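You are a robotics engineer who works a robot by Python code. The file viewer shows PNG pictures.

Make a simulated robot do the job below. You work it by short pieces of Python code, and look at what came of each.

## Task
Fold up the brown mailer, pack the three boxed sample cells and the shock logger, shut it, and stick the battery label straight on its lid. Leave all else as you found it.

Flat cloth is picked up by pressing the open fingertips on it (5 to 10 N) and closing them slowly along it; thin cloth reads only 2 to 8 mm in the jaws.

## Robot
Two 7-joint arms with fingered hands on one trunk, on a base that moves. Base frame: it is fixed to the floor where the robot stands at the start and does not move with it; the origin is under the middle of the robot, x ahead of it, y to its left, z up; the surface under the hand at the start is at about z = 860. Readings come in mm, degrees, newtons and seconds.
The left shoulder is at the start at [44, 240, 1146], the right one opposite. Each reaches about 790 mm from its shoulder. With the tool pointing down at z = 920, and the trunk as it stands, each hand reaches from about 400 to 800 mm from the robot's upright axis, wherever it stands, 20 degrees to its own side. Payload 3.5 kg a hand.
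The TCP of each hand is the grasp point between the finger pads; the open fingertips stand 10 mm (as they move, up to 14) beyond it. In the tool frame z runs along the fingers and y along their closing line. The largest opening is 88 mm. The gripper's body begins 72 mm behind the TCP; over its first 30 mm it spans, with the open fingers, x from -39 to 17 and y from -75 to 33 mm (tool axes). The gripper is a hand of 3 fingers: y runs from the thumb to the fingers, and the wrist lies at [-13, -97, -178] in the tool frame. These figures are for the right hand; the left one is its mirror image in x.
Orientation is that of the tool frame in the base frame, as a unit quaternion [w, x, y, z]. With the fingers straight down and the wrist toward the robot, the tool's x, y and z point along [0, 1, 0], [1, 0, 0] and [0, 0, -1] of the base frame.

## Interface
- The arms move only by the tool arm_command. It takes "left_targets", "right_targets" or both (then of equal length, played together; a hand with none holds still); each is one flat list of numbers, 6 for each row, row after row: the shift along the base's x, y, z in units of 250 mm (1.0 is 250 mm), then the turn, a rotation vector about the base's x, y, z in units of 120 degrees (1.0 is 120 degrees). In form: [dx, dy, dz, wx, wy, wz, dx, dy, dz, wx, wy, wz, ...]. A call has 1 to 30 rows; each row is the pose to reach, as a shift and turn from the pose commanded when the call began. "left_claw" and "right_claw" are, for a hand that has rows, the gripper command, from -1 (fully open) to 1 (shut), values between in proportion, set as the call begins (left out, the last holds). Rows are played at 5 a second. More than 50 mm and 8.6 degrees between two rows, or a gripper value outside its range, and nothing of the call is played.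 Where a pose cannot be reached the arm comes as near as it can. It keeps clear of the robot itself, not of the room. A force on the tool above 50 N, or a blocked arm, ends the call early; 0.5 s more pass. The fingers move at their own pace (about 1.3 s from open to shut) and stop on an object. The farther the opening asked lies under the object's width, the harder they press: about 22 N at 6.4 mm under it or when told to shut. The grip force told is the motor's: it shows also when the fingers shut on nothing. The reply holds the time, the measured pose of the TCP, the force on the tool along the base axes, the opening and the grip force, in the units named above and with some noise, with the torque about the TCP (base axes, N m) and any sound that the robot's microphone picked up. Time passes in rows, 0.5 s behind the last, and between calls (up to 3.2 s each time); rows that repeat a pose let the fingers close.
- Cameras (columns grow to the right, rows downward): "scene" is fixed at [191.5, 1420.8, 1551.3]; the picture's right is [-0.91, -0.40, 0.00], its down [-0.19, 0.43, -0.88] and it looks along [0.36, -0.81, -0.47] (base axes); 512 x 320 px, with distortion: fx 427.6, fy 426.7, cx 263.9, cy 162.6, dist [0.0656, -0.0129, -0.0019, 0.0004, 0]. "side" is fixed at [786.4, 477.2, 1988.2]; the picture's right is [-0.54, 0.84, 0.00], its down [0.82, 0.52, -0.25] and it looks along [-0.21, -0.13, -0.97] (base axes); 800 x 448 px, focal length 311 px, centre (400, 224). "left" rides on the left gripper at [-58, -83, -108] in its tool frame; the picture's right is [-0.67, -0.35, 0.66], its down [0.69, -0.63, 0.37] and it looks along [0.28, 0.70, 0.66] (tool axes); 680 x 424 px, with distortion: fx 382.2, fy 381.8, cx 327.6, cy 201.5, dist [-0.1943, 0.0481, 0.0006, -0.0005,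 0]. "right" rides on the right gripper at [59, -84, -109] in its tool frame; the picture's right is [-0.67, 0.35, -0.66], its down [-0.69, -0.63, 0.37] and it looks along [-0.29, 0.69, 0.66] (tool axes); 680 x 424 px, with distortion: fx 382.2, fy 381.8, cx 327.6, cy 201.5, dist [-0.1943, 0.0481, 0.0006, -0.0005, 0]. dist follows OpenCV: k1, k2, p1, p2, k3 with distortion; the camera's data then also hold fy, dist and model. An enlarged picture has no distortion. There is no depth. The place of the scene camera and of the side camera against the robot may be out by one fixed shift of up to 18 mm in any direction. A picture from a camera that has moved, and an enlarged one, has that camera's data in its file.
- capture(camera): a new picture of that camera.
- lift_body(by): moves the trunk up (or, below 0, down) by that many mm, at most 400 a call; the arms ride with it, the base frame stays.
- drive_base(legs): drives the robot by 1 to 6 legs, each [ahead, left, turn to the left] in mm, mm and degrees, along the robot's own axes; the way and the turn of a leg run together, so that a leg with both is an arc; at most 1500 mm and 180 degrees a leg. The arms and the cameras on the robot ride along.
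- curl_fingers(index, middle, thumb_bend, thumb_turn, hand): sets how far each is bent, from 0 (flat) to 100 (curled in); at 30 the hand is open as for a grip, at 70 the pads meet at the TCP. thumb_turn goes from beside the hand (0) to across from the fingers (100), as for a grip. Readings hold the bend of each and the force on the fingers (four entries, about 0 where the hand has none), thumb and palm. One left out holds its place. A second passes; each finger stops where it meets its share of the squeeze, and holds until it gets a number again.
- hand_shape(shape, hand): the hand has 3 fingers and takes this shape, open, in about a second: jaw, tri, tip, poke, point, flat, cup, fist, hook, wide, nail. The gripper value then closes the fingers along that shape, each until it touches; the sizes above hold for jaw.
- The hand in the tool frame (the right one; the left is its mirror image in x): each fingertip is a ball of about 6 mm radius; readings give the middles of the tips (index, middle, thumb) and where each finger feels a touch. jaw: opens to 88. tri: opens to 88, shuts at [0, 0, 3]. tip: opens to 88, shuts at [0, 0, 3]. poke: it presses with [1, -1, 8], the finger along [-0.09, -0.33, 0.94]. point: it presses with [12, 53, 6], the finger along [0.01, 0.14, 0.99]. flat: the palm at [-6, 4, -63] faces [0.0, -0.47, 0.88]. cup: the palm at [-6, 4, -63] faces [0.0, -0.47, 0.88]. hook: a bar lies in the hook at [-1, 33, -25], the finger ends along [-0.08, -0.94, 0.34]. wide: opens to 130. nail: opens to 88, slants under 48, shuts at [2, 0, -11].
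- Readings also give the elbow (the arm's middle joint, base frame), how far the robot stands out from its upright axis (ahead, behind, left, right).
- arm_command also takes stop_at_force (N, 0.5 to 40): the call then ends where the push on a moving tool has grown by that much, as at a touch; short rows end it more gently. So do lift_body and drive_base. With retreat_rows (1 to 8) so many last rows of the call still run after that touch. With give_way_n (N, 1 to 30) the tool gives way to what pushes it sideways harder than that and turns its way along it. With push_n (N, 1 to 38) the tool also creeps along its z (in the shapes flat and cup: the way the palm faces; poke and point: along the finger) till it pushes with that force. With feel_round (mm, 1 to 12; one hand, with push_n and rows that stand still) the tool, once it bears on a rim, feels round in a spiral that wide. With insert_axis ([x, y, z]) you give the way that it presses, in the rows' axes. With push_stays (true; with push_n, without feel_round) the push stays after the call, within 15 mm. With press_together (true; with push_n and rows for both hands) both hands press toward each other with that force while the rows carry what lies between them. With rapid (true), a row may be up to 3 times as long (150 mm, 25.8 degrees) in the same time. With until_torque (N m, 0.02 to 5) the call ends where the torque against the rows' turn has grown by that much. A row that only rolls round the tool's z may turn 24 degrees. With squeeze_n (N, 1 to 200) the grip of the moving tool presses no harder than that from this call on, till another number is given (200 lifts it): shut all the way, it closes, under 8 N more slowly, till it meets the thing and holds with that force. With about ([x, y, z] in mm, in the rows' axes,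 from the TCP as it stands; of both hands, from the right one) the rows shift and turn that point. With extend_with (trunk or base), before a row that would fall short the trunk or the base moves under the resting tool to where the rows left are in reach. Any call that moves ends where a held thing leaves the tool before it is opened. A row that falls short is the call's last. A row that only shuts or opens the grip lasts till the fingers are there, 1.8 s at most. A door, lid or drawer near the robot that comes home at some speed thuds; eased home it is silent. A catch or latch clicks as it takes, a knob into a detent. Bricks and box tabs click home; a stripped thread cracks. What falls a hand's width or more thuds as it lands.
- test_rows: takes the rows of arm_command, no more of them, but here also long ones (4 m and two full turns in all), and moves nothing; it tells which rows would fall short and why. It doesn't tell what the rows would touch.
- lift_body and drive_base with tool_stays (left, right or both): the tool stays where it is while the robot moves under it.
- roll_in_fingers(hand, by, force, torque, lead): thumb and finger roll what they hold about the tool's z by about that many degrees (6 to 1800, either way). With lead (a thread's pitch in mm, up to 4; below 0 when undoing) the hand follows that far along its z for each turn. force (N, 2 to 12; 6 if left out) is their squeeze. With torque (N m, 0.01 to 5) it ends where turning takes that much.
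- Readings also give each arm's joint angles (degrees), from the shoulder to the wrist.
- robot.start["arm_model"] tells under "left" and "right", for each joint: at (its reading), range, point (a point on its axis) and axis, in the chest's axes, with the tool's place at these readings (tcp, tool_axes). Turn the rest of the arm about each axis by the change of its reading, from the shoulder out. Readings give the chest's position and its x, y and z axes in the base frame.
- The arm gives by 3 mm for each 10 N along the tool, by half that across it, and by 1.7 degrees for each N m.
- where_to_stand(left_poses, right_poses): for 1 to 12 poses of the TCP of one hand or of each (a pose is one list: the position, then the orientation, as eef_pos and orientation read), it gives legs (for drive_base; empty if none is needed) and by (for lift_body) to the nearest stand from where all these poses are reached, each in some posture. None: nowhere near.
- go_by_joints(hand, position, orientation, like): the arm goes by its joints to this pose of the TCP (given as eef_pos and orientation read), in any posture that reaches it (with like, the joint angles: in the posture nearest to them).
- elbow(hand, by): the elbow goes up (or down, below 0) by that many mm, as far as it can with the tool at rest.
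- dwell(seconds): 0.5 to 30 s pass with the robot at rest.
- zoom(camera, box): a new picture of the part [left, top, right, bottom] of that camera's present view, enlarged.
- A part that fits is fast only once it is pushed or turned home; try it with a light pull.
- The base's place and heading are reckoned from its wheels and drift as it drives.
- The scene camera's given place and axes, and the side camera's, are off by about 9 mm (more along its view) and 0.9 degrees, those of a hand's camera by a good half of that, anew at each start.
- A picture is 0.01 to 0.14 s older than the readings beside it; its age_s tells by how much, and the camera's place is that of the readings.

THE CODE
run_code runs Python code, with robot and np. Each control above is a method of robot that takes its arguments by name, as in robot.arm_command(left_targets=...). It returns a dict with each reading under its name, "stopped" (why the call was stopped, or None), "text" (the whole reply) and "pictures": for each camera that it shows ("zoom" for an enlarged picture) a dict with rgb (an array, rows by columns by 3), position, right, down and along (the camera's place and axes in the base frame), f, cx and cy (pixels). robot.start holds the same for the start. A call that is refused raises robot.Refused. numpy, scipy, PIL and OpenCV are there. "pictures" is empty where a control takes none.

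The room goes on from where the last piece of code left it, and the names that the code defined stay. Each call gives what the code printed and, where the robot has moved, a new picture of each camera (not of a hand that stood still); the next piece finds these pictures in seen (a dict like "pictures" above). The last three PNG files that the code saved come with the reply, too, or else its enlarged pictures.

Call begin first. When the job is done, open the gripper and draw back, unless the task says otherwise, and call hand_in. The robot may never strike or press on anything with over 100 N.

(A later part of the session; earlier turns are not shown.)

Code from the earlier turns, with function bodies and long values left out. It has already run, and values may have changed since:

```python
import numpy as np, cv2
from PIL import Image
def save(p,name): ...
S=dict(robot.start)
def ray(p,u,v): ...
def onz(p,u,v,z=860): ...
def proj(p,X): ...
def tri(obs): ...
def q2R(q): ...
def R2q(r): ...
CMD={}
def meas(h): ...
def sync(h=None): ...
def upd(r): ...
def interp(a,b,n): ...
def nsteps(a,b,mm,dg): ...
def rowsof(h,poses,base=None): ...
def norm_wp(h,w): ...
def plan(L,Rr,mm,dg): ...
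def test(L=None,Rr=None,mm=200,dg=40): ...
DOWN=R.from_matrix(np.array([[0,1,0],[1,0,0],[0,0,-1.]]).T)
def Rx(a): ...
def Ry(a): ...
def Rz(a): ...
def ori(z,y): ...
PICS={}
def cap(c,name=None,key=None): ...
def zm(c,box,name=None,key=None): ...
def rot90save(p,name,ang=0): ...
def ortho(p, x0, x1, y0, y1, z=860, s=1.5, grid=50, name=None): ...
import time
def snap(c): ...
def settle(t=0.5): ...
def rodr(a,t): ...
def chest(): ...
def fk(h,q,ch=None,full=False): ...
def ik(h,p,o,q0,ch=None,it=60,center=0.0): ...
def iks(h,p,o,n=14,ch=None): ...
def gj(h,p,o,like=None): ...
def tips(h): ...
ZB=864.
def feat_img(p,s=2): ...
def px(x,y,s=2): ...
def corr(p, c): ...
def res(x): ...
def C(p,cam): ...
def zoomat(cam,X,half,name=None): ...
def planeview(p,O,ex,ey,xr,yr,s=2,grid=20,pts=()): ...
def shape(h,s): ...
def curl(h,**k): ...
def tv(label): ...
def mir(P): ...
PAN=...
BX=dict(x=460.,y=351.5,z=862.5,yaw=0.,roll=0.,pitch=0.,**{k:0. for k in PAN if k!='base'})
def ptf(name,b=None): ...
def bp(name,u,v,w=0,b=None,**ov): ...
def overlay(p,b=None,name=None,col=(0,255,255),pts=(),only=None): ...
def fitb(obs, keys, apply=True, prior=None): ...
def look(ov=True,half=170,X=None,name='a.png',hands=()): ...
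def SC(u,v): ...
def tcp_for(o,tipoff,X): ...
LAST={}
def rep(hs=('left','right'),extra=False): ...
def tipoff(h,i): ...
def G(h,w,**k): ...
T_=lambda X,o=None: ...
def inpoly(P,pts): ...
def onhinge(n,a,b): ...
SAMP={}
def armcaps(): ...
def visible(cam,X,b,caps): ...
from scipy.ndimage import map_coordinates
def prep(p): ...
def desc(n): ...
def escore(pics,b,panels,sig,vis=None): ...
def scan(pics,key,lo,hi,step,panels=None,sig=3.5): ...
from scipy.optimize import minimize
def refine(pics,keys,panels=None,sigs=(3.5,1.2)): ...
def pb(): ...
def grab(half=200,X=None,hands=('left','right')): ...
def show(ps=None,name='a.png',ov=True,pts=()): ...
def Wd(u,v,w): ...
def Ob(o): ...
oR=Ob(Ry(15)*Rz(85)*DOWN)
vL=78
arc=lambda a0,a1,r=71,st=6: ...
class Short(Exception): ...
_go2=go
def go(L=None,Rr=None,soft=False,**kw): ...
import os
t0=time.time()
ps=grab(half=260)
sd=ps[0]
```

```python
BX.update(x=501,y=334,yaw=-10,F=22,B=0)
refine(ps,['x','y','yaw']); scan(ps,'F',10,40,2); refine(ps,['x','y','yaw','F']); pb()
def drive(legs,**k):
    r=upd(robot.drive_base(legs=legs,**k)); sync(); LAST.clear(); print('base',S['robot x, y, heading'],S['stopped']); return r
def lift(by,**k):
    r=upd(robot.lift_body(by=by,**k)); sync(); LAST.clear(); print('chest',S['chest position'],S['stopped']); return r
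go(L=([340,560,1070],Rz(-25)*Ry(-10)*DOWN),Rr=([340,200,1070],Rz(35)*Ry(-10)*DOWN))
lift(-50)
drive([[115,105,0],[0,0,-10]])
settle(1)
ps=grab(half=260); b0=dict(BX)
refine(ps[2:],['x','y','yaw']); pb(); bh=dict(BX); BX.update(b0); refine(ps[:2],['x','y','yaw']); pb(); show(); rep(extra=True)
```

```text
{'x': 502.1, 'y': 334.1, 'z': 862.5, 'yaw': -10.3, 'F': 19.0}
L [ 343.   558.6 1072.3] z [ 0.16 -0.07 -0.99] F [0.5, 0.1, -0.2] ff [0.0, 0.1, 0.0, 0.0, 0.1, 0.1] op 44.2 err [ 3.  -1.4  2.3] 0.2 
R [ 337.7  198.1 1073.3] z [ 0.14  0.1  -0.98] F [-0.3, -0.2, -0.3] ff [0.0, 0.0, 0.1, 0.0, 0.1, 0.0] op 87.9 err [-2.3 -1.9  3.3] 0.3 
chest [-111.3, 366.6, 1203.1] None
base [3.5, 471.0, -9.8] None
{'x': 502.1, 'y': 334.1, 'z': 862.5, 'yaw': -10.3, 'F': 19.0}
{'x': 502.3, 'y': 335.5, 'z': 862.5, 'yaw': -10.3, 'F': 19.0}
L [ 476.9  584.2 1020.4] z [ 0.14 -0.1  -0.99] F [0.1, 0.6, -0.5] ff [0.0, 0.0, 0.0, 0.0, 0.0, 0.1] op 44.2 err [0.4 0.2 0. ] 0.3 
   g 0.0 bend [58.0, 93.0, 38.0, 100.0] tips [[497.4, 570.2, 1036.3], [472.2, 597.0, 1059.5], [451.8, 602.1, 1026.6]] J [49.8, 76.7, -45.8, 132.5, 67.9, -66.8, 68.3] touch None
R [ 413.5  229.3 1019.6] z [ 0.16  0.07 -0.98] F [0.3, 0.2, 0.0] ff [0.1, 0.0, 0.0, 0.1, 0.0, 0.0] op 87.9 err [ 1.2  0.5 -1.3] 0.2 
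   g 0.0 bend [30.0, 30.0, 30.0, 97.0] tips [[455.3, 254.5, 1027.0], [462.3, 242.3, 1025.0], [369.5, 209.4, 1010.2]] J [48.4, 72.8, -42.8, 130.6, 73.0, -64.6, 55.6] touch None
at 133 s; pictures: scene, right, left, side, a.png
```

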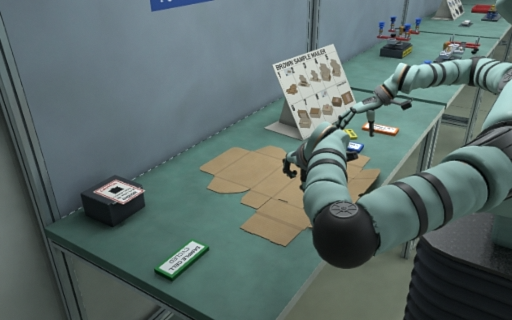

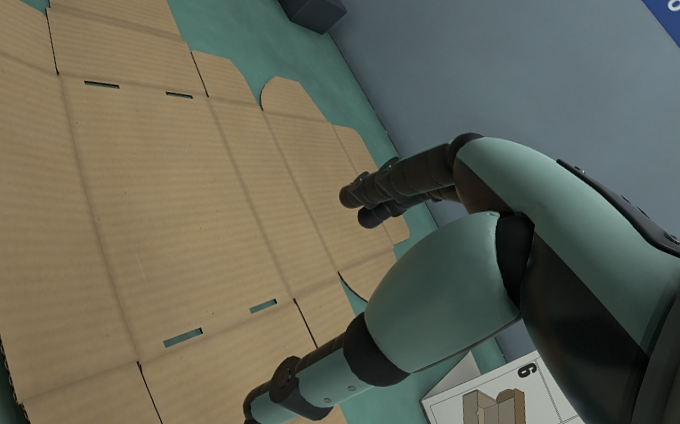

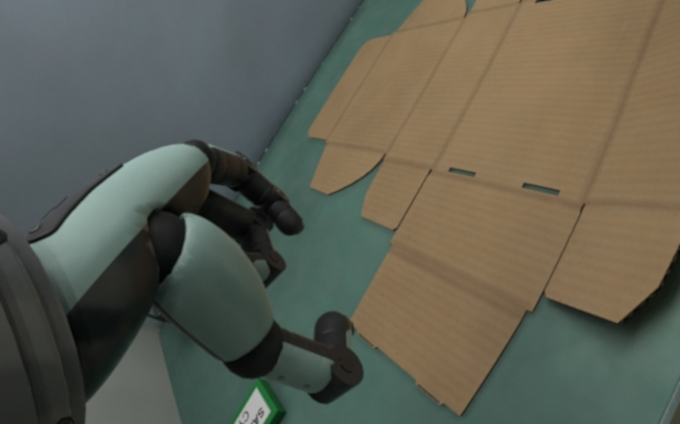

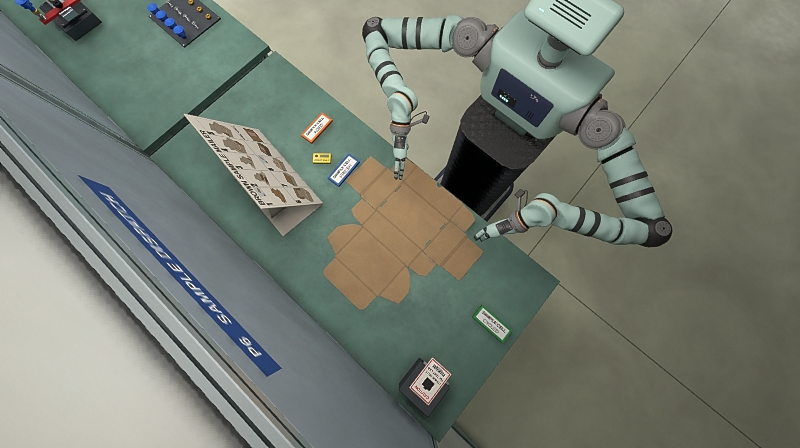

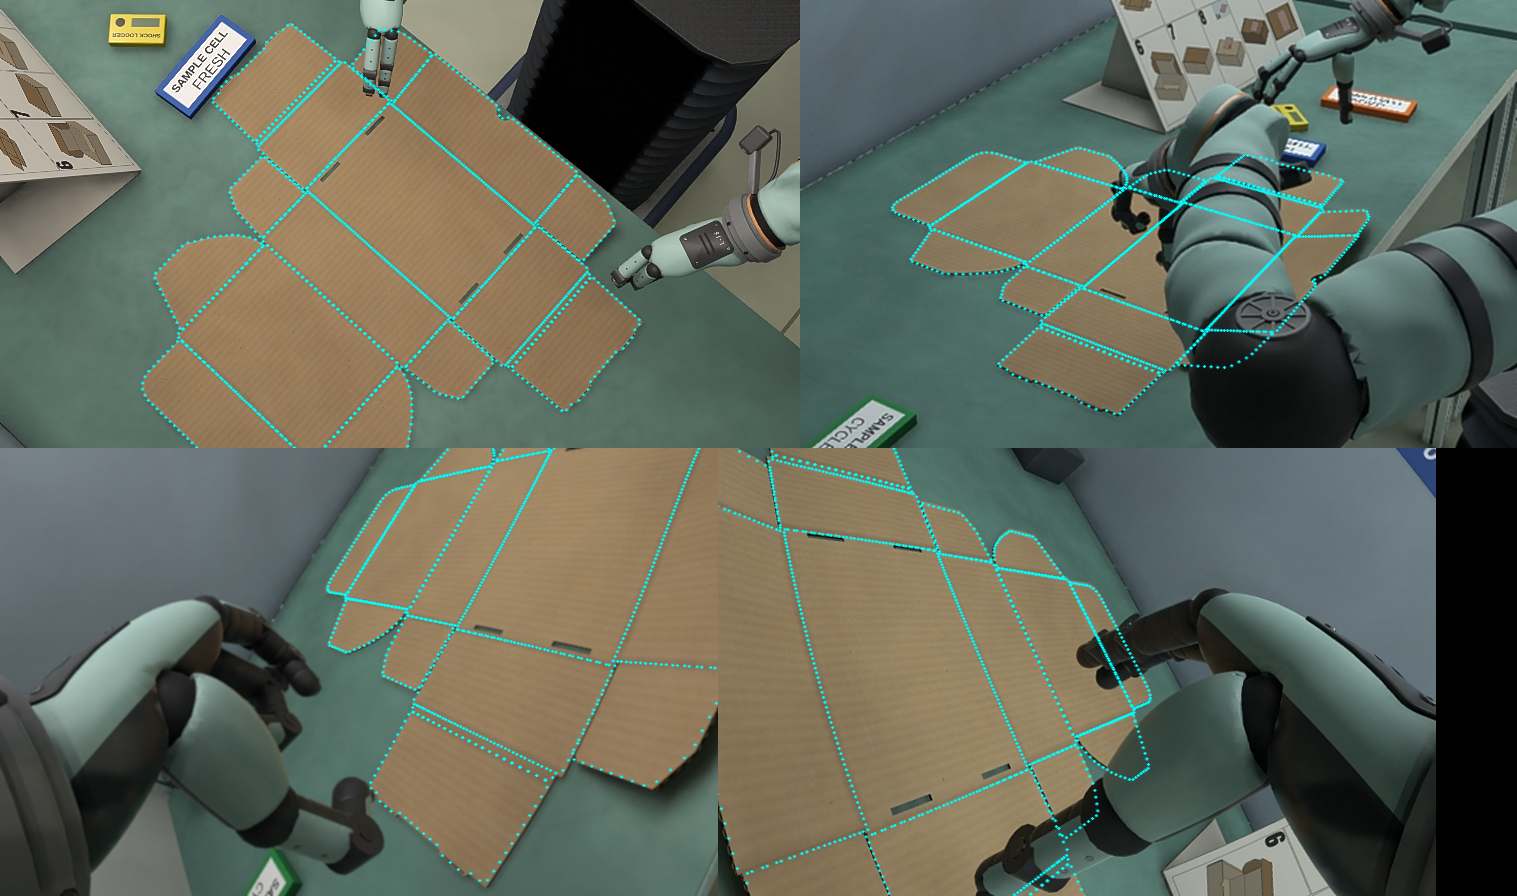

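```python
def refine(pics,keys,panels=None,sigs=(3.5,1.2)):
    sc={k:(0.4 if k in('yaw','roll','pitch') else 1.) for k in keys}
    for sig in sigs:
        pan={k:(panels or (desc(k) if k in PAN else list(PAN))) for k in keys}
        vis={k:escore(pics,BX,pan[k],sig)[1] for k in set(keys)}
        for st in ((3,1.5) if sig>2 else (1,0.4)):
            for it in range(4):
                moved=False
                for k in keys:
                    f=lambda x:escore(pics,dict(BX,**{k:x}),pan[k],sig,vis[k])[0]
                    x=BX[k]; f0=f(x)
                    for s in (1,-1):
                        f1=f(x+s*st*sc[k])
                        if f1>f0+0.02: BX[k]=x+s*st*sc[k]; moved=True; break
                if not moved: break
def chk(h,wps,q=None,verbose=True,ch=None):
    q=np.array(S[h+'_joint angles'] if q is None else q,float); cur=CMD[h]; worst=(999,None); out=[]
    for i,w in enumerate(norm_wp(h,wps)):
        for p,o in interp(cur,w,nsteps(cur,w,40,10)):
            q,e,mg,pts=ik(h,p,o,q,ch,it=14,center=0.5)
            if e>2: print('chk',h,'FAIL at wp',i,p.round(),'e',round(e),q.round()); return False
            if mg<worst[0]: worst=(round(mg),i,q.round().tolist())
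        cur=w
    if verbose: print('chk',h,'ok',worst,'end',q.round(),'elbow',pts[3].round())
    return True
def press(h,n=18,axis=(0,0,-1),rows=7,stay=True):
    kw=dict(push_stays=True) if stay else {}
    r=G(h,(None,None),hold=rows,push_n=n,insert_axis=[float(a) for a in axis],quiet=True,**kw); rep([h]); return r
oR=Ob(Rz(35)*DOWN)
w=[(Wd(50,-10,40),oR)]; chk('right',w+[(Wd(40,55,10),oR)])
go(L=([480,680,1050],Ob(Rz(-30)*Ry(-10)*DOWN)),Rr=w)
go(Rr=(Wd(50,-10,12),oR),mm=8,hold=2)
press('right',6,stay=False)
go(Rr=(CMD['right'][0]+Rz(-10).apply([-10,66,0]),None),mm=6,push_n=6,insert_axis=[0,0,-1],hold=2)
go(Rr=(CMD['right'][0]+[0,0,40],None),mm=10)
BX['x'],BX['y']=Wd(-10,66,0)[:2]
ps=grab(half=260); scan(ps,'yaw',-16,-4,1); refine(ps,['x','y','yaw']); pb(); show()
```

```text
chk right ok (20, 0, [51.0, 65.0, -46.0, 124.0, 72.0, -68.0, 55.0]) end [ 62.  25. -60.  78.  62. -66.  48.] elbow [ 263.  131. 1069.]
L [ 479.7  679.5 1049.8] z [ 0.13 -0.11 -0.98] F [-0.1, 0.4, 0.0] ff [0.0, 0.0, 0.0, 0.0, 0.0, 0.0] op 44.2 err [-0.3 -0.5 -0.2] 0.2 
R [550.7 317.  901.5] z [ 0.  0. -1.] F [-0.6, -0.3, -1.1] ff [0.0, 0.0, 0.2, 0.1, 0.1, 0.0] op 87.9 err [ 1.   0.3 -2.5] 0.2 
R [549.4 316.9 874.6] z [ 0.  0. -1.] F [0.12, -0.16, -0.32] ff [0.0, 0.0, 0.0, 0.0, 0.0, 0.0] op 87.9 err [-0.3  0.2 -1.4] 0.2 
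R [550.6 317.3 872.4] z [ 0.01  0.01 -1.  ] F [-1.15, -0.42, 4.38] ff [0.0, 6.3, 0.0, 0.0, 0.1, 0.1] op 88.0 err [0. 0. 0.] 0.0 
R [553.1 383.4 872.8] z [ 0.02  0.   -1.  ] F [0.09, -2.41, 6.35] ff [0.0, 5.5, 0.1, 0.0, 0.1, 0.0] op 88.0 err [0. 0. 0.] 0.0 
R [549.7 383.  910.3] z [ 0.  0. -1.] F [-1.1, 0.1, 0.1] ff [0.0, 0.1, 0.0, 0.0, 0.0, 0.0] op 88.0 err [-3.4 -0.4 -2.5] 0.8 
{'x': np.float64(514.7), 'y': np.float64(413.1), 'z': 862.5, 'yaw': -11.2, 'F': 19.0}
at 143 s; pictures: scene, right, left, side, a.png
```

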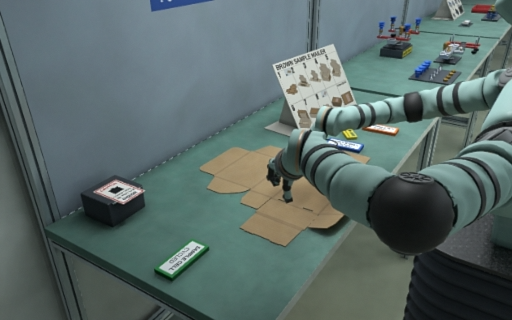

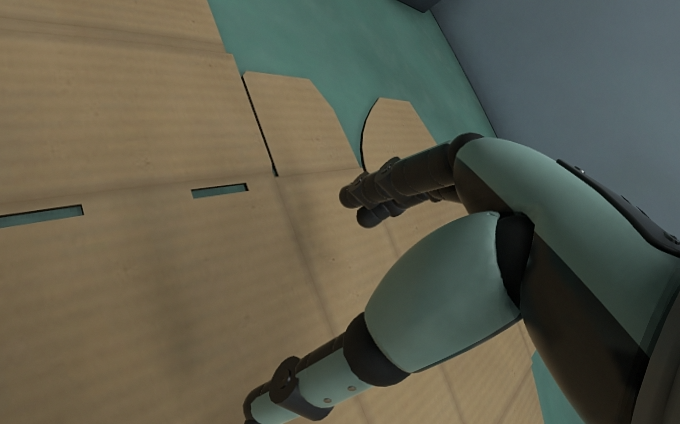

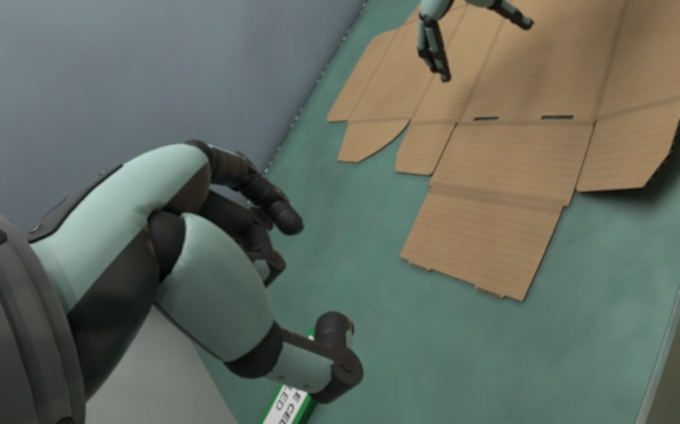

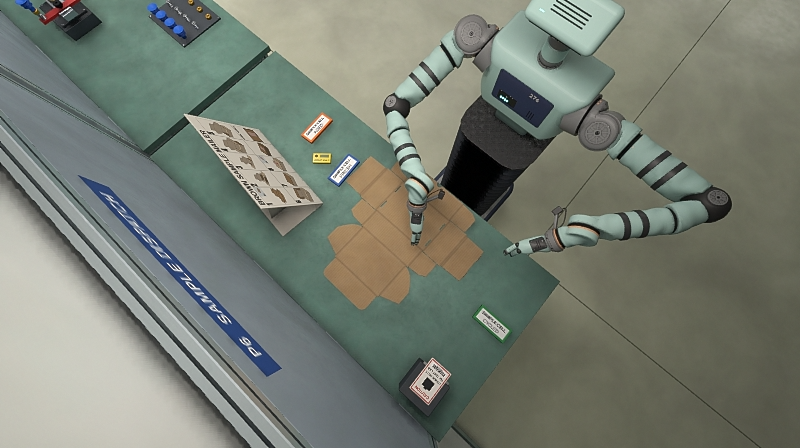

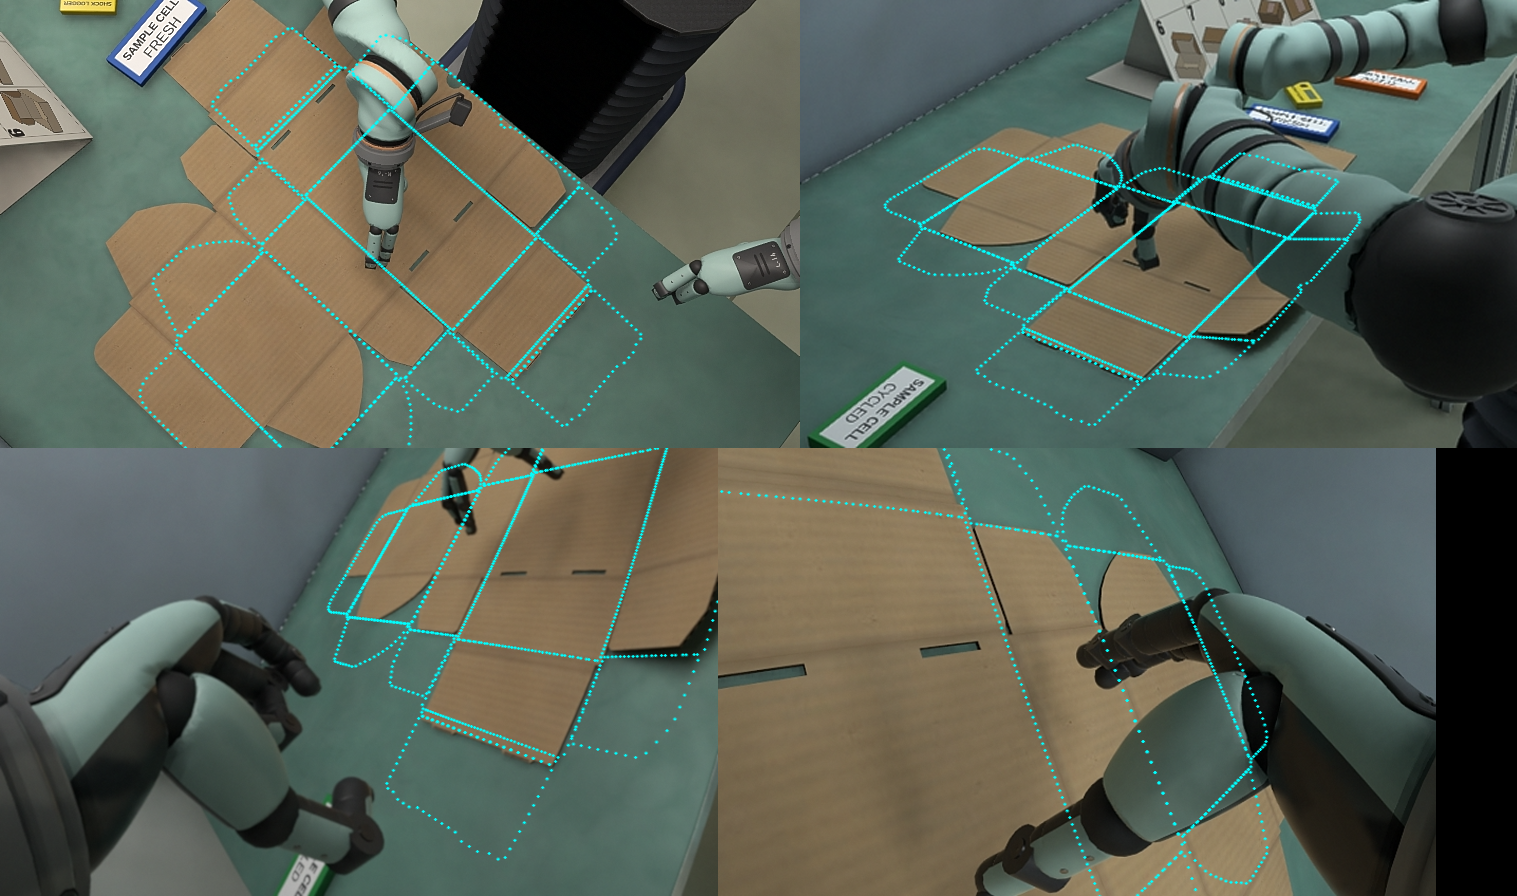

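```python
BX.update(x=502.2,y=335,yaw=-10.3)
def pb(): print({k:round(float(v),1) for k,v in BX.items() if abs(v)>0.01})
shape('right','tip'); print(S['right_fingertips'])
oR=Ob(Rz(35)*DOWN)
go(Rr=(Wd(50,-10,40),oR)); go(Rr=(Wd(50,-10,12),oR),mm=8,hold=2)
press('right',6,stay=False); rep(['right'],True)
go(Rr=(CMD['right'][0]+Rz(-10).apply([-10,66,0]),None),mm=6,push_n=6,insert_axis=[0,0,-1],hold=2)
go(Rr=(CMD['right'][0]+[0,0,40],None),mm=10)
BX['x'],BX['y']=Wd(-10,66,0)[:2]
ps=grab(half=260); scan(ps,'yaw',-16,-4,1); refine(ps,['x','y','yaw']); pb(); show(ps[:2])
```

```text
[[-0.2, 47.7, 2.6], [-7.6, -3.9, -37.2], [0.4, -49.2, 0.8]]
R [547.1 316.6 899.7] z [-0.01 -0.   -1.  ] F [0.1, 0.1, -0.3] ff [0.0, 0.0, 0.0, 0.1, 0.0, 0.1] op 85.9 err [-2.5  0.4 -4.3] 0.8 
R [548.2 318.4 872.7] z [-0.02 -0.   -1.  ] F [-0.14, 0.05, -0.62] ff [0.0, 0.1, 0.0, 0.0, 0.0, 0.0] op 85.9 err [-1.4  2.2 -3.3] 1.0 
R [548.3 318.3 868.4] z [-0.01  0.   -1.  ] F [-0.89, -0.02, 4.19] ff [4.0, 0.0, 0.0, 0.0, 1.2, 0.0] op 82.2 err [0. 0. 0.] 0.0 
R [548.3 318.3 868.4] z [-0.01  0.   -1.  ] F [-0.89, -0.02, 4.19] ff [4.0, 0.0, 0.0, 0.0, 1.2, 0.0] op 82.2 err [0. 0. 0.] 0.0 
   g 0.1 bend [29.0, 93.0, 35.0, 97.0] tips [[593.8, 339.2, 866.2], [548.3, 311.4, 907.3], [500.9, 296.6, 867.9]] J [57.9, 33.5, -56.8, 82.0, 66.0, -63.6, 40.3] touch [[0.0, 50.6, 4.7], None, [-0.4, -51.2, 6.4]]
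R [551.1 382.5 871.8] z [-0.  0. -1.] F [1.9, -2.07, 7.22] ff [7.6, 0.0, 0.0, 0.0, 0.1, 0.0] op 70.7 err [0. 0. 0.] 0.0 
R [548.6 384.5 905.6] z [-0.02 -0.   -1.  ] F [-0.1, -0.3, -0.4] ff [0.1, 0.1, 0.0, 0.0, 0.1, 0.0] op 82.9 err [-2.5  2.  -6.2] 0.9 
{'x': 506.4, 'y': 378.1, 'z': 862.5, 'yaw': -10.0, 'F': 19.0}
at 153 s; pictures: scene, right, side, a.png
```

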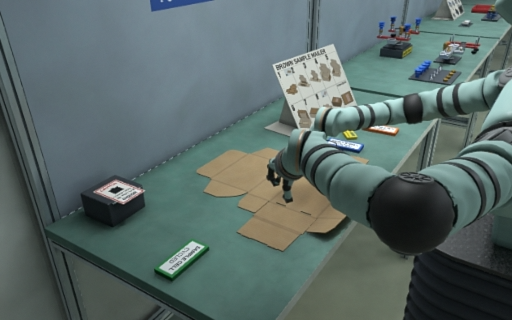

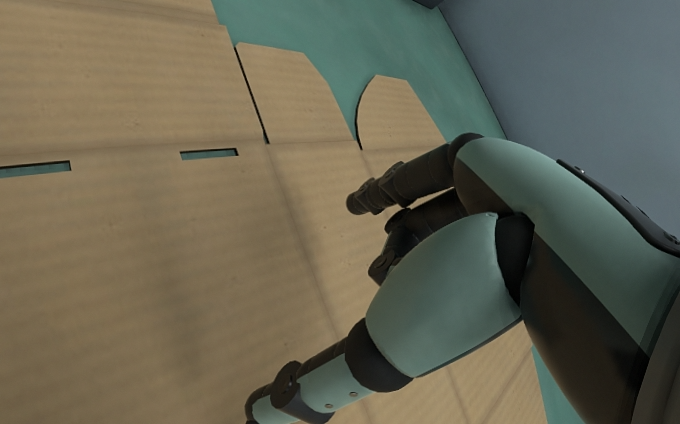

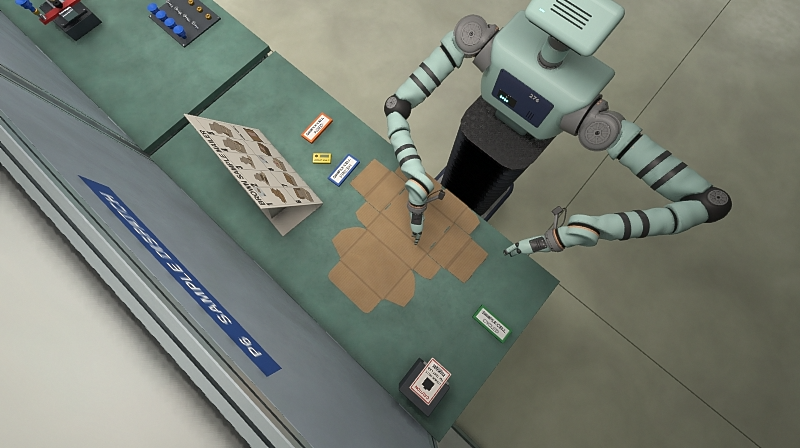

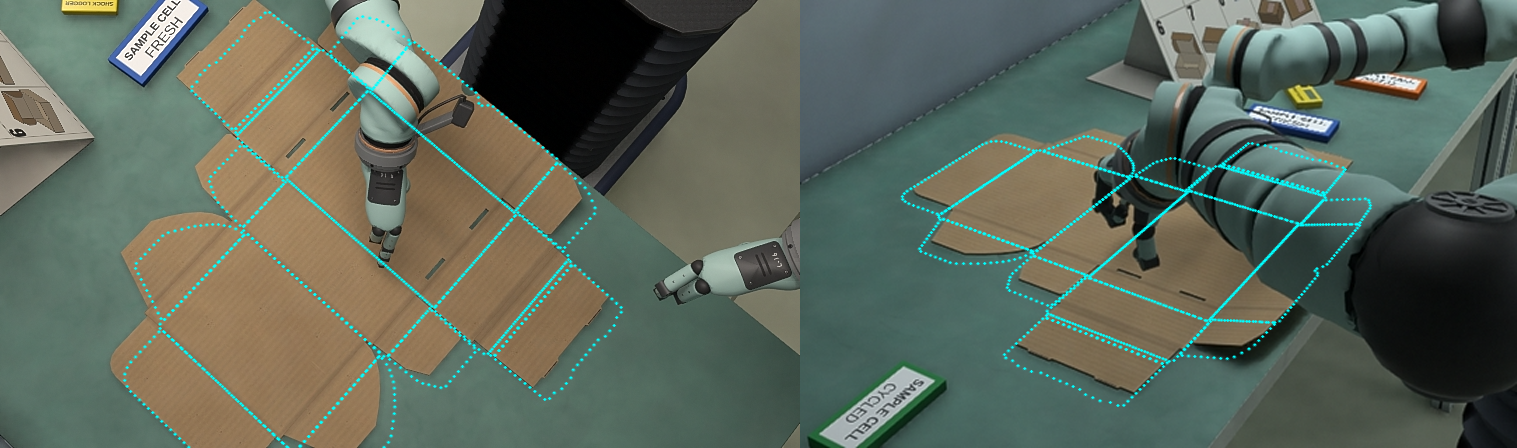

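```python
def relocate(pics,rng_=36,ry=6,panels=None):
    panels=panels or list(SAMP)
    X=np.vstack([SAMP[n][0]@ptf(n)[0].T+ptf(n)[1] for n in panels]);Tg=np.vstack([SAMP[n][1]@ptf(n)[0].T for n in panels]);Wt=np.concatenate([SAMP[n][2] for n in panels])
    c=np.array([BX['x'],BX['y'],0]); best=(-1,); g=np.arange(-rng_,rng_+1,3.); DX,DY=[a.ravel() for a in np.meshgrid(g,g)]
    vis=[visible(p['position'],X,BX,p['caps'])&((X-p['position'])@p['along']>0.6*np.linalg.norm(X-p['position'],axis=1)) for p in pics]
    for dy in np.arange(-ry,ry+.1,1.):
        Q=Rz(dy).as_matrix(); tot=np.zeros(len(DX))
        for p,v in zip(pics,vis):
            if v.sum()<4: continue
            Y=((X-c)@Q.T+c)[v][::2]; T2=(Tg@Q.T)[v][::2]; t=proj(p,Y+T2)-proj(p,Y); t/=np.linalg.norm(t,axis=1)[:,None]+1e-9; nx,ny=-t[:,1],t[:,0]
            uv=proj(p,(Y[None]+np.c_[DX,DY,0*DX][:,None]).reshape(-1,3)); H,W=p['rgb'].shape[:2]
            ui=np.clip(np.round(uv[:,0]).astype(int),0,W-1);vi=np.clip(np.round(uv[:,1]).astype(int),0,H-1); ins=((uv[:,0]>0)&(uv[:,0]<W)&(uv[:,1]>0)&(uv[:,1]<H))
            E=[(J[vi,ui]*ins).reshape(len(DX),-1) for J in p['_E'][3.5]]
            tot+=(np.maximum(2*(E[0]*nx*nx+2*E[1]*nx*ny+E[2]*ny*ny)-E[0]-E[2],0)*Wt[v][::2]).sum(1)
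        i=tot.argmax()
        if tot[i]>best[0]: best=(tot[i],DX[i],DY[i],dy)
    BX['x']+=best[1];BX['y']+=best[2];BX['yaw']+=best[3]
def free(h): return np.linalg.norm(S[h+'_contact_force'])<1.8 and max(S[h+'_finger forces'])<0.4
def fine(h,tol=1.0,n=2):
    tgt=CMD[h]
    for i in range(n):
        p,o=meas(h)
        if np.linalg.norm(p-tgt[0])<tol and np.degrees((o*tgt[1].inv()).magnitude())<0.5: break
        sync(h); G(h,tgt,hold=2,quiet=True)
    rep([h])
t0=time.time(); relocate(ps[:2]); refine(ps,['x','y','yaw','F']); pb(); print(time.time()-t0); show(ps[:2])
sync()
oR=Ob(Ry(12)*Rz(85)*DOWN)
chk('right',[(Wd(-5,-40,60),oR),(Wd(-5,-40,5),oR)])
oL=Ob(Ry(-25)*DOWN); vL=70
chk('left',[T_(bp('F',-190,vL,60)),T_(bp('F',-190,vL,-8)),T_(bp('F',-147,vL,-8))]+arc(20,130,st=25))
for yw in (-20,-40):
    oL=Ob(Rz(yw)*Ry(-25)*DOWN)
    chk('left',[T_(bp('F',-190,vL,60)),T_(bp('F',-190,vL,-8)),T_(bp('F',-147,vL,-8))]+arc(20,130,st=25))
```

```text
{'x': 502.5, 'y': 356.6, 'z': 862.5, 'yaw': -10.0, 'F': 19.5}
3.560936212539673
chk right ok (41, 0, [63.0, 34.0, -49.0, 71.0, 123.0, -89.0, -17.0]) end [ 58.  29. -48.  64. 118. -87. -24.] elbow [ 249.  106. 1065.]
chk left ok (0, 0, [13.0, 10.0, -14.0, 144.0, 42.0, -115.0, 49.0]) end [ 29.  12. -40. 109.   6. -93.  78.] elbow [235. 707. 938.]
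chk left ok (1, 0, [16.0, 24.0, -13.0, 143.0, 55.0, -105.0, 48.0]) end [ 28.  19. -36. 112.  19. -74.  55.] elbow [239. 743. 944.]
chk left ok (3, 0, [21.0, 45.0, -23.0, 141.0, 58.0, -82.0, 48.0]) end [ 32.  28. -37. 109.  40. -58.  33.] elbow [265. 781. 970.]
at 153 s; pictures: a.png
```

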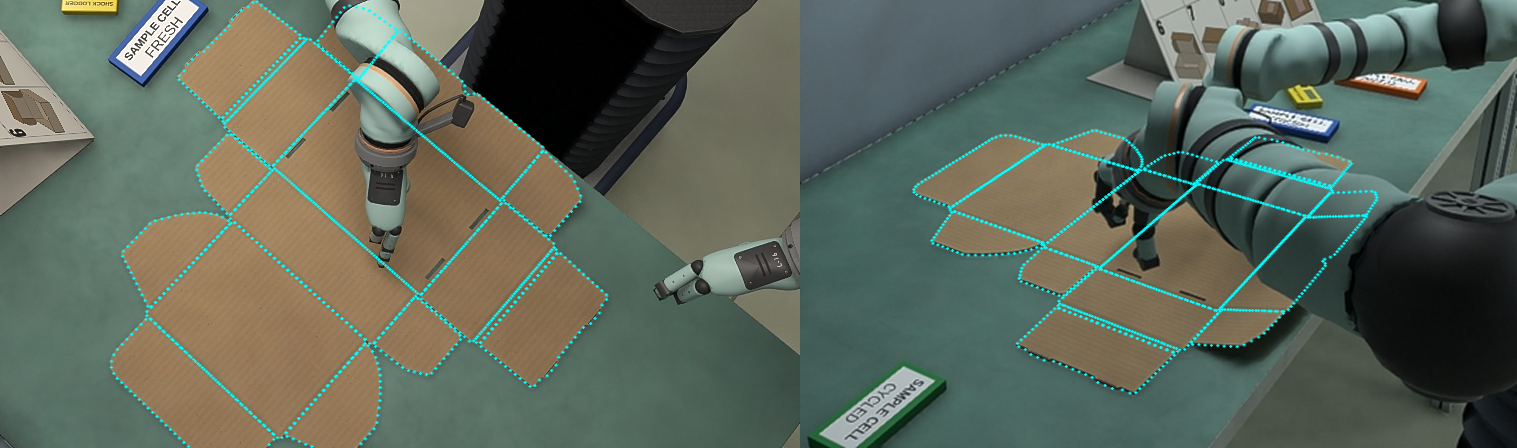

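```python
shape('right','jaw')
oR=Ob(Ry(10)*Rz(85)*DOWN)
go(Rr=[(Wd(-5,-40,60),oR)],rc=-0.35); sync('right')
go(Rr=[(Wd(-5,-40,12),oR)],mm=10,hold=2)
press('right',18,rows=10); rep(['right'],True)
th=tipoff('left',2); oL=Ob(Rz(-20)*Ry(-12)*DOWN); vL=72
w=[T_(bp('F',-180,vL,70)),T_(bp('F',-180,vL,-8)),T_(bp('F',-147,vL,-8))]
assert chk('left',w+arc(20,130,st=25))
sync('left'); go(L=w[:1]); go(L=w[1:2],mm=15); fine('left'); go(L=w[2:],mm=8)
for a0,a1 in((19,40),(40,60),(60,80),(80,100)):
    go(L=arc(a0,a1),hold=4); rep(['right'])
BX['F']=100; ps=grab(); refine(ps,['x','y','yaw','F']); pb(); show(name='a.png')
```

```text
R [492.7 316.1 927.1] z [-0.17  0.04 -0.99] F [-0.6, 0.7, 0.8] ff [0.0, 0.0, 0.0, 0.1, 0.1, 0.1] op 60.8 err [ 2.1 -2.   3.1] 0.4 
R [490.3 321.5 875.6] z [-0.17  0.03 -0.98] F [0.12, 0.1, 0.4] ff [0.0, 1.1, 0.0, 0.0, 0.0, 0.0] op 60.3 err [-0.3  3.4 -0.4] 0.3 
R [489.8 320.8 875.3] z [-0.16  0.04 -0.99] F [-1.2, -0.71, 16.35] ff [0.1, 19.5, 0.1, 0.0, 0.1, 0.0] op 60.2 err [0. 0. 0.] 0.0 
R [489.8 320.8 875.3] z [-0.16  0.04 -0.99] F [-1.2, -0.71, 16.35] ff [0.1, 19.5, 0.1, 0.0, 0.1, 0.0] op 60.2 err [0. 0. 0.] 0.0 
   g 0.0 bend [43.0, 43.0, 42.0, 99.0] tips [[493.6, 356.0, 872.6], [507.3, 352.1, 870.4], [479.9, 286.0, 872.4]] J [57.7, 31.2, -48.7, 68.5, 116.3, -83.3, -24.6] touch [None, [-12.8, 35.5, 10.3], None]
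chk left ok (5, 0, [37.0, 57.0, -36.0, 139.0, 62.0, -90.0, 76.0]) end [ 45.  30. -49. 107.  40. -84.  73.] elbow [ 312.  763. 1013.]
L [394.  437.2 955.7] z [ 0.18 -0.11 -0.98] F [0.6, 0.7, -0.1] ff [0.1, 0.0, 0.0, 0.0, 0.1, 0.0] op 44.2 err [ 0.7 -0.6 -2.5] 0.3 
L [370.4 443.  884. ] z [ 0.18 -0.11 -0.98] F [-0.1, -0.1, 0.0] ff [0.1, 0.1, 0.0, 0.1, 0.0, 0.0] op 44.2 err [ 2.8  0.7 -0.7] 0.2 
L [368.4 442.  885. ] z [ 0.18 -0.1  -0.98] F [0.25, -0.13, -0.25] ff [0.1, 0.1, 0.0, 0.0, 0.1, 0.0] op 44.2 err [ 0.8 -0.3  0.3] 0.2 
L [398.2 435.6 873.4] z [ 0.17 -0.1  -0.98] F [-3.8, 0.9, 1.0] ff [0.1, 0.1, 0.0, 0.1, 3.5, 0.1] op 43.0 err [-0.1 -1.4 -0.2] 0.4 
L [409.6 436.3 895.7] z [ 0.18 -0.1  -0.98] F [-1.31, -0.55, -3.32] ff [0.0, 0.0, 0.0, 0.1, 2.6, 0.0] op 43.4 err [ 1.4  1.1 -1.3] 0.2 
R [490.5 320.6 874.2] z [-0.15  0.05 -0.99] F [-1.57, -2.04, 18.27] ff [0.1, 18.4, 0.0, 0.0, 0.0, 0.1] op 61.0 err [ 0.7 -0.2 -1.1] 0.2 
L [426.3 434.4 913.5] z [ 0.18 -0.11 -0.98] F [-2.27, -0.11, -3.89] ff [0.0, 0.0, 0.0, 0.0, 3.7, 0.0] op 43.9 err [ 1.3  2.1 -1.4] 0.3 
R [490.6 321.  873.7] z [-0.15  0.05 -0.99] F [-0.27, -1.33, 17.27] ff [0.1, 17.3, 0.0, 0.0, 0.1, 0.1] op 60.8 err [ 0.8  0.2 -1.6] 0.2 
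L [450.3 430.4 924.4] z [ 0.18 -0.11 -0.98] F [-3.45, -0.04, -1.92] ff [0.1, 0.0, 0.0, 0.1, 3.1, 0.1] op 43.5 err [ 3.4  2.  -1.6] 0.3 
R [490.5 321.1 874.1] z [-0.15  0.05 -0.99] F [0.11, 0.18, 18.73] ff [0.0, 16.7, 0.0, 0.0, 0.0, 0.0] op 61.0 err [ 0.7  0.3 -1.2] 0.2 
L [471.6 426.4 929.1] z [ 0.17 -0.1  -0.98] F [-3.32, 0.01, -0.5] ff [0.0, 0.0, 0.0, 0.1, 3.0, 0.0] op 43.3 err [0.4 2.2 0.3] 0.4 
R [490.7 321.4 874. ] z [-0.15  0.05 -0.99] F [0.7, 0.41, 17.99] ff [0.0, 17.9, 0.1, 0.1, 0.0, 0.0] op 61.1 err [ 0.9  0.6 -1.3] 0.2 
{'x': 501.9, 'y': 354.1, 'z': 862.5, 'yaw': -10.0, 'F': 107.1}
at 176 s; pictures: scene, right, left, side, a.png
```

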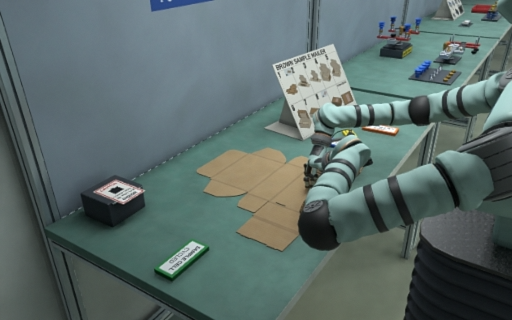

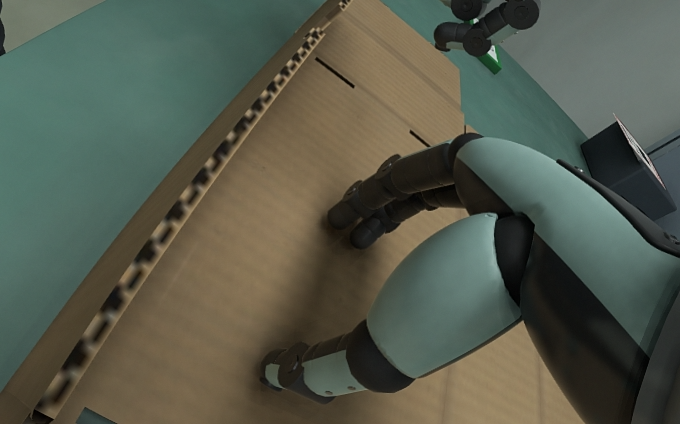

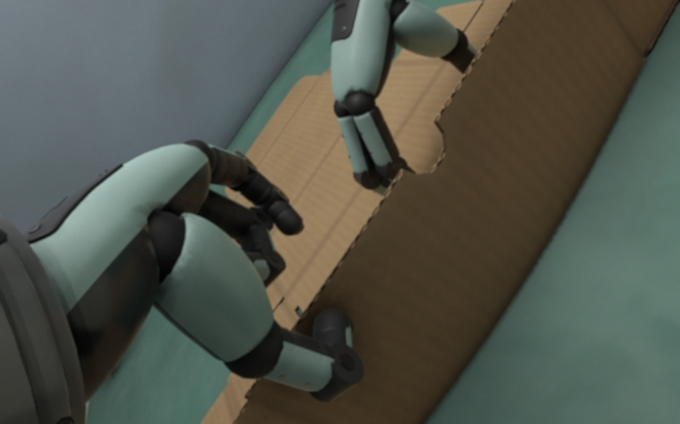

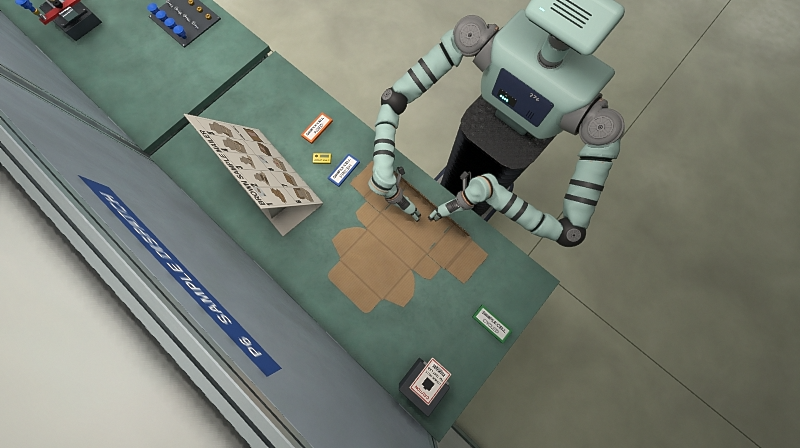

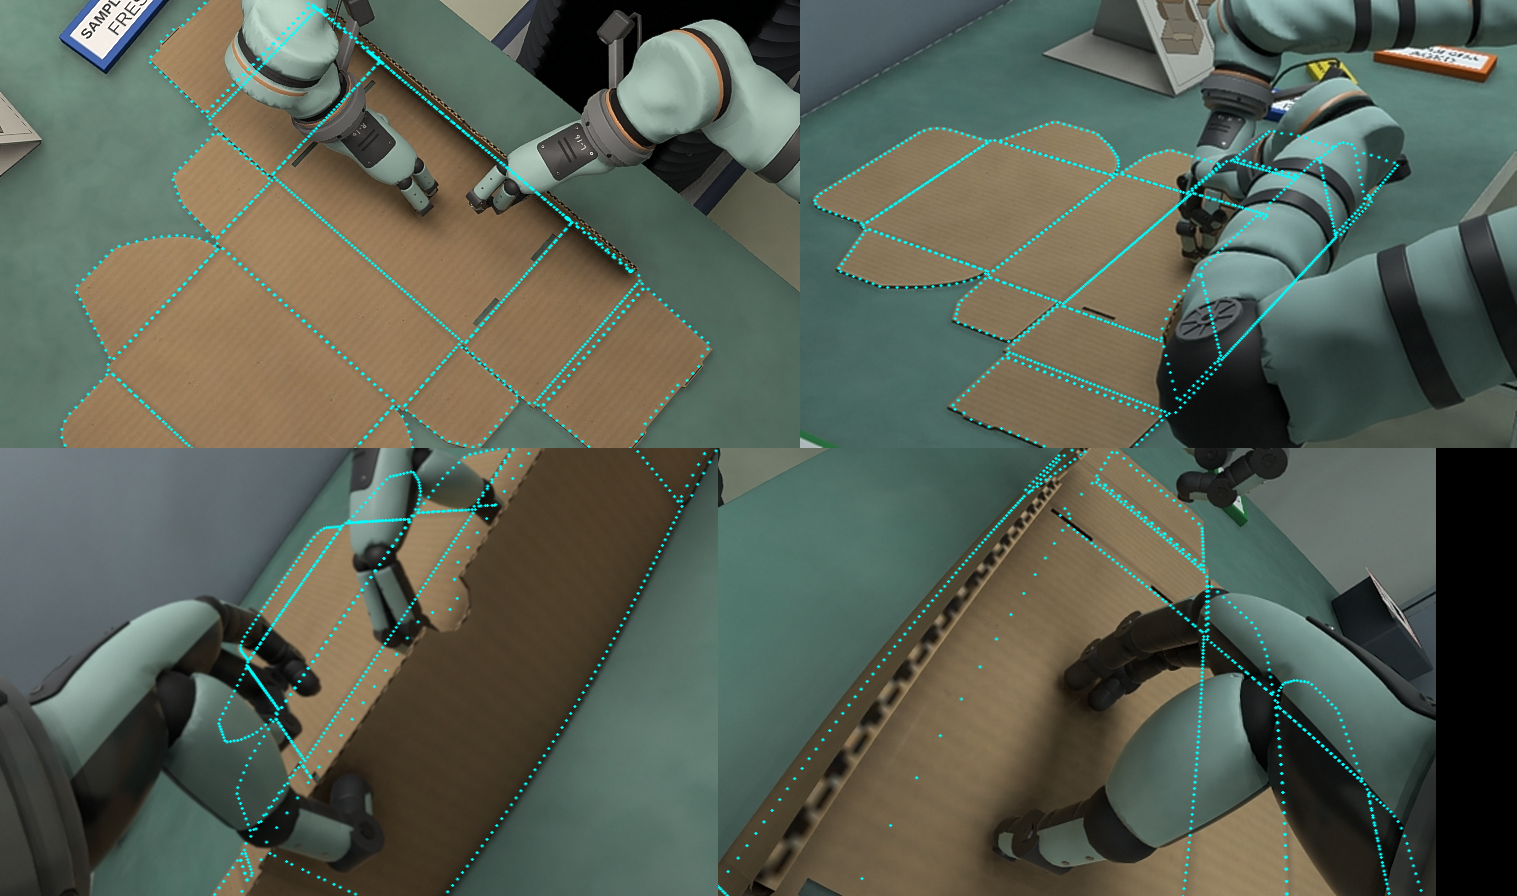

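```python
for a0,a1 in((100,90),(90,80),(80,70),(70,60),(60,45)):
    go(L=arc(a0,a1),hold=4)
ps=grab(); print(scan(ps,'F',40,100,2)); refine(ps,['x','y','yaw','F']); pb(); show(name='a.png')
```

```text
L [460.  425.6 928.7] z [ 0.17 -0.1  -0.98] F [-1.69, 0.82, 0.63] ff [0.0, 0.0, 0.0, 0.0, 1.5, 0.0] op 43.9 err [1.7 1.8 0.3] 0.5 
L [447.8 425.4 924.6] z [ 0.17 -0.1  -0.98] F [-0.97, 0.64, 0.23] ff [0.0, 0.1, 0.0, 0.1, 0.7, 0.1] op 44.1 err [ 1.5 -0.5 -1.4] 0.5 
L [436.5 427.6 921.5] z [ 0.17 -0.1  -0.98] F [-0.44, -0.14, -0.01] ff [0.0, 0.1, 0.0, 0.0, 0.3, 0.0] op 43.8 err [ 1.6 -0.3  0.1] 0.5 
L [425.1 432.  913.8] z [ 0.17 -0.1  -0.98] F [0.25, 0.03, 0.12] ff [0.0, 0.0, 0.1, 0.1, 0.1, 0.0] op 43.9 err [ 0.7  2.2 -1.1] 0.5 
L [412.1 434.4 900.9] z [ 0.17 -0.1  -0.98] F [0.11, -0.19, 0.37] ff [0.0, 0.0, 0.0, 0.0, 0.0, 0.0] op 43.9 err [ 0.9  2.3 -1.1] 0.5 
62.0
{'x': 503.0, 'y': 356.6, 'z': 862.5, 'yaw': -10.4, 'F': 60.9}
at 184 s; pictures: scene, left, side, a.png
```

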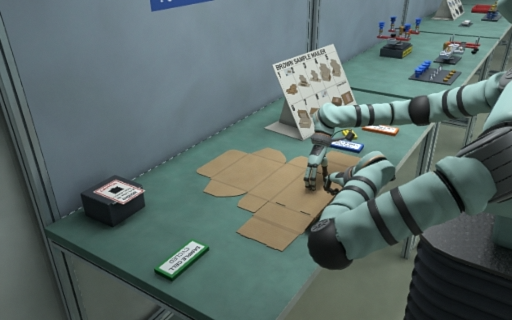

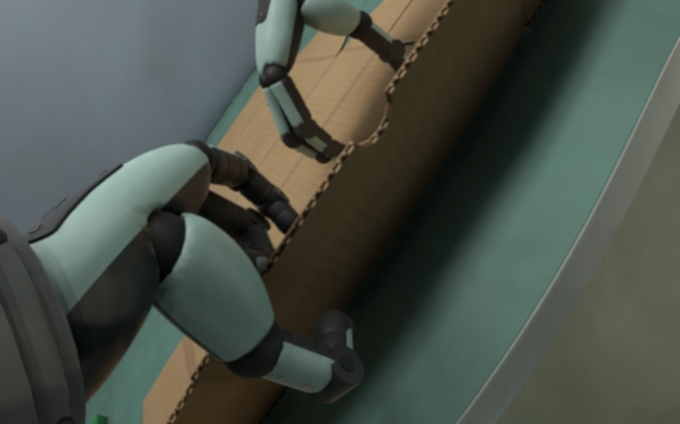

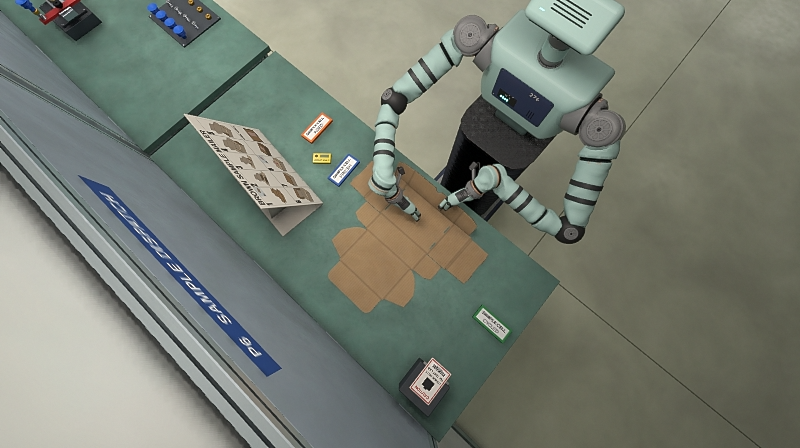

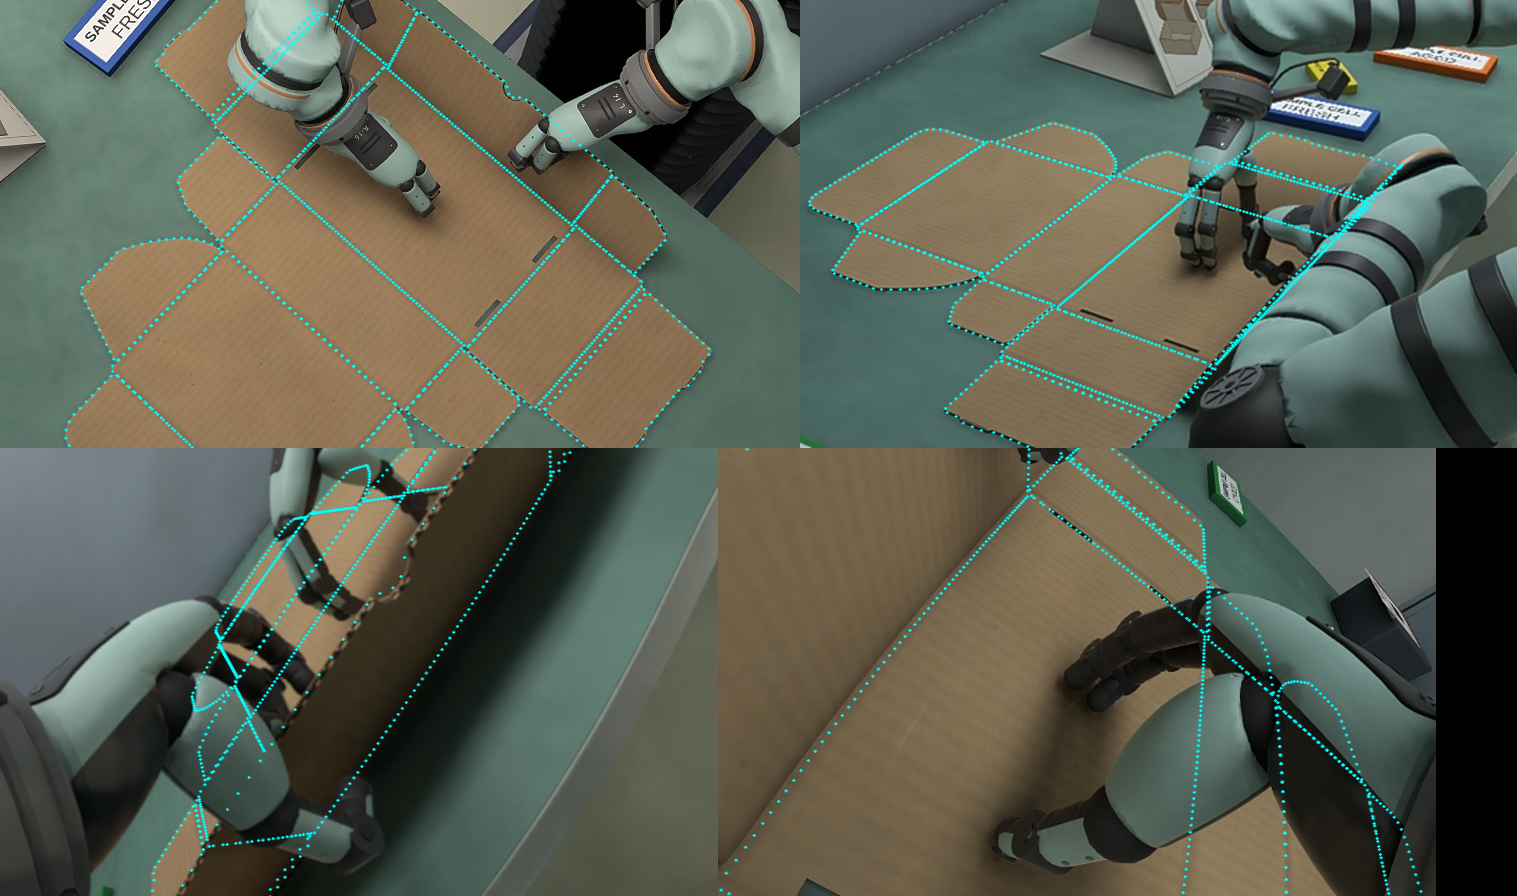

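```python
sync()
go(L=[(CMD['left'][0]+Rz(-10).apply([-22,0,0]),None),(CMD['left'][0]+Rz(-10).apply([-22,10,70]),None),([470,520,1030],Ob(Rz(-20)*Ry(-20)*DOWN))],Rr=[(CMD['right'][0]+[0,0,30],None),(CMD['right'][0]+[10,0,100],None),([500,290,1040],Ob(Rz(50)*Ry(-15)*DOWN))])
shape('left','jaw'); sync()
p=C(cap('right'),'right'); o,d=ray(p,170,130); X=o+d*230; print(X.round(),d.round(2))
oL=Ob(Rz(-10)*Rx(25)*Ry(-10)*DOWN)
print('tool x',oL.as_matrix()[:,0])
```

```text
L [ 470.   517.1 1029. ] z [ 0.3  -0.17 -0.94] F [0.1, 0.3, -0.6] ff [0.0, 0.0, 0.0, 0.0, 0.1, 0.0] op 43.9 err [ 0.  -2.9 -1. ] 0.2 
R [ 499.8  289.5 1032.6] z [ 0.17  0.16 -0.97] F [0.1, 0.3, -0.1] ff [0.1, 0.0, 0.1, 0.0, 0.0, 0.1] op 60.9 err [-0.2 -0.5 -7.4] 1.7 
[500. 406. 978.] [ 0.52  0.59 -0.62]
tool x [0.31532044 0.84968631 0.42261826]
at 189 s; pictures: scene, right, left, side
```

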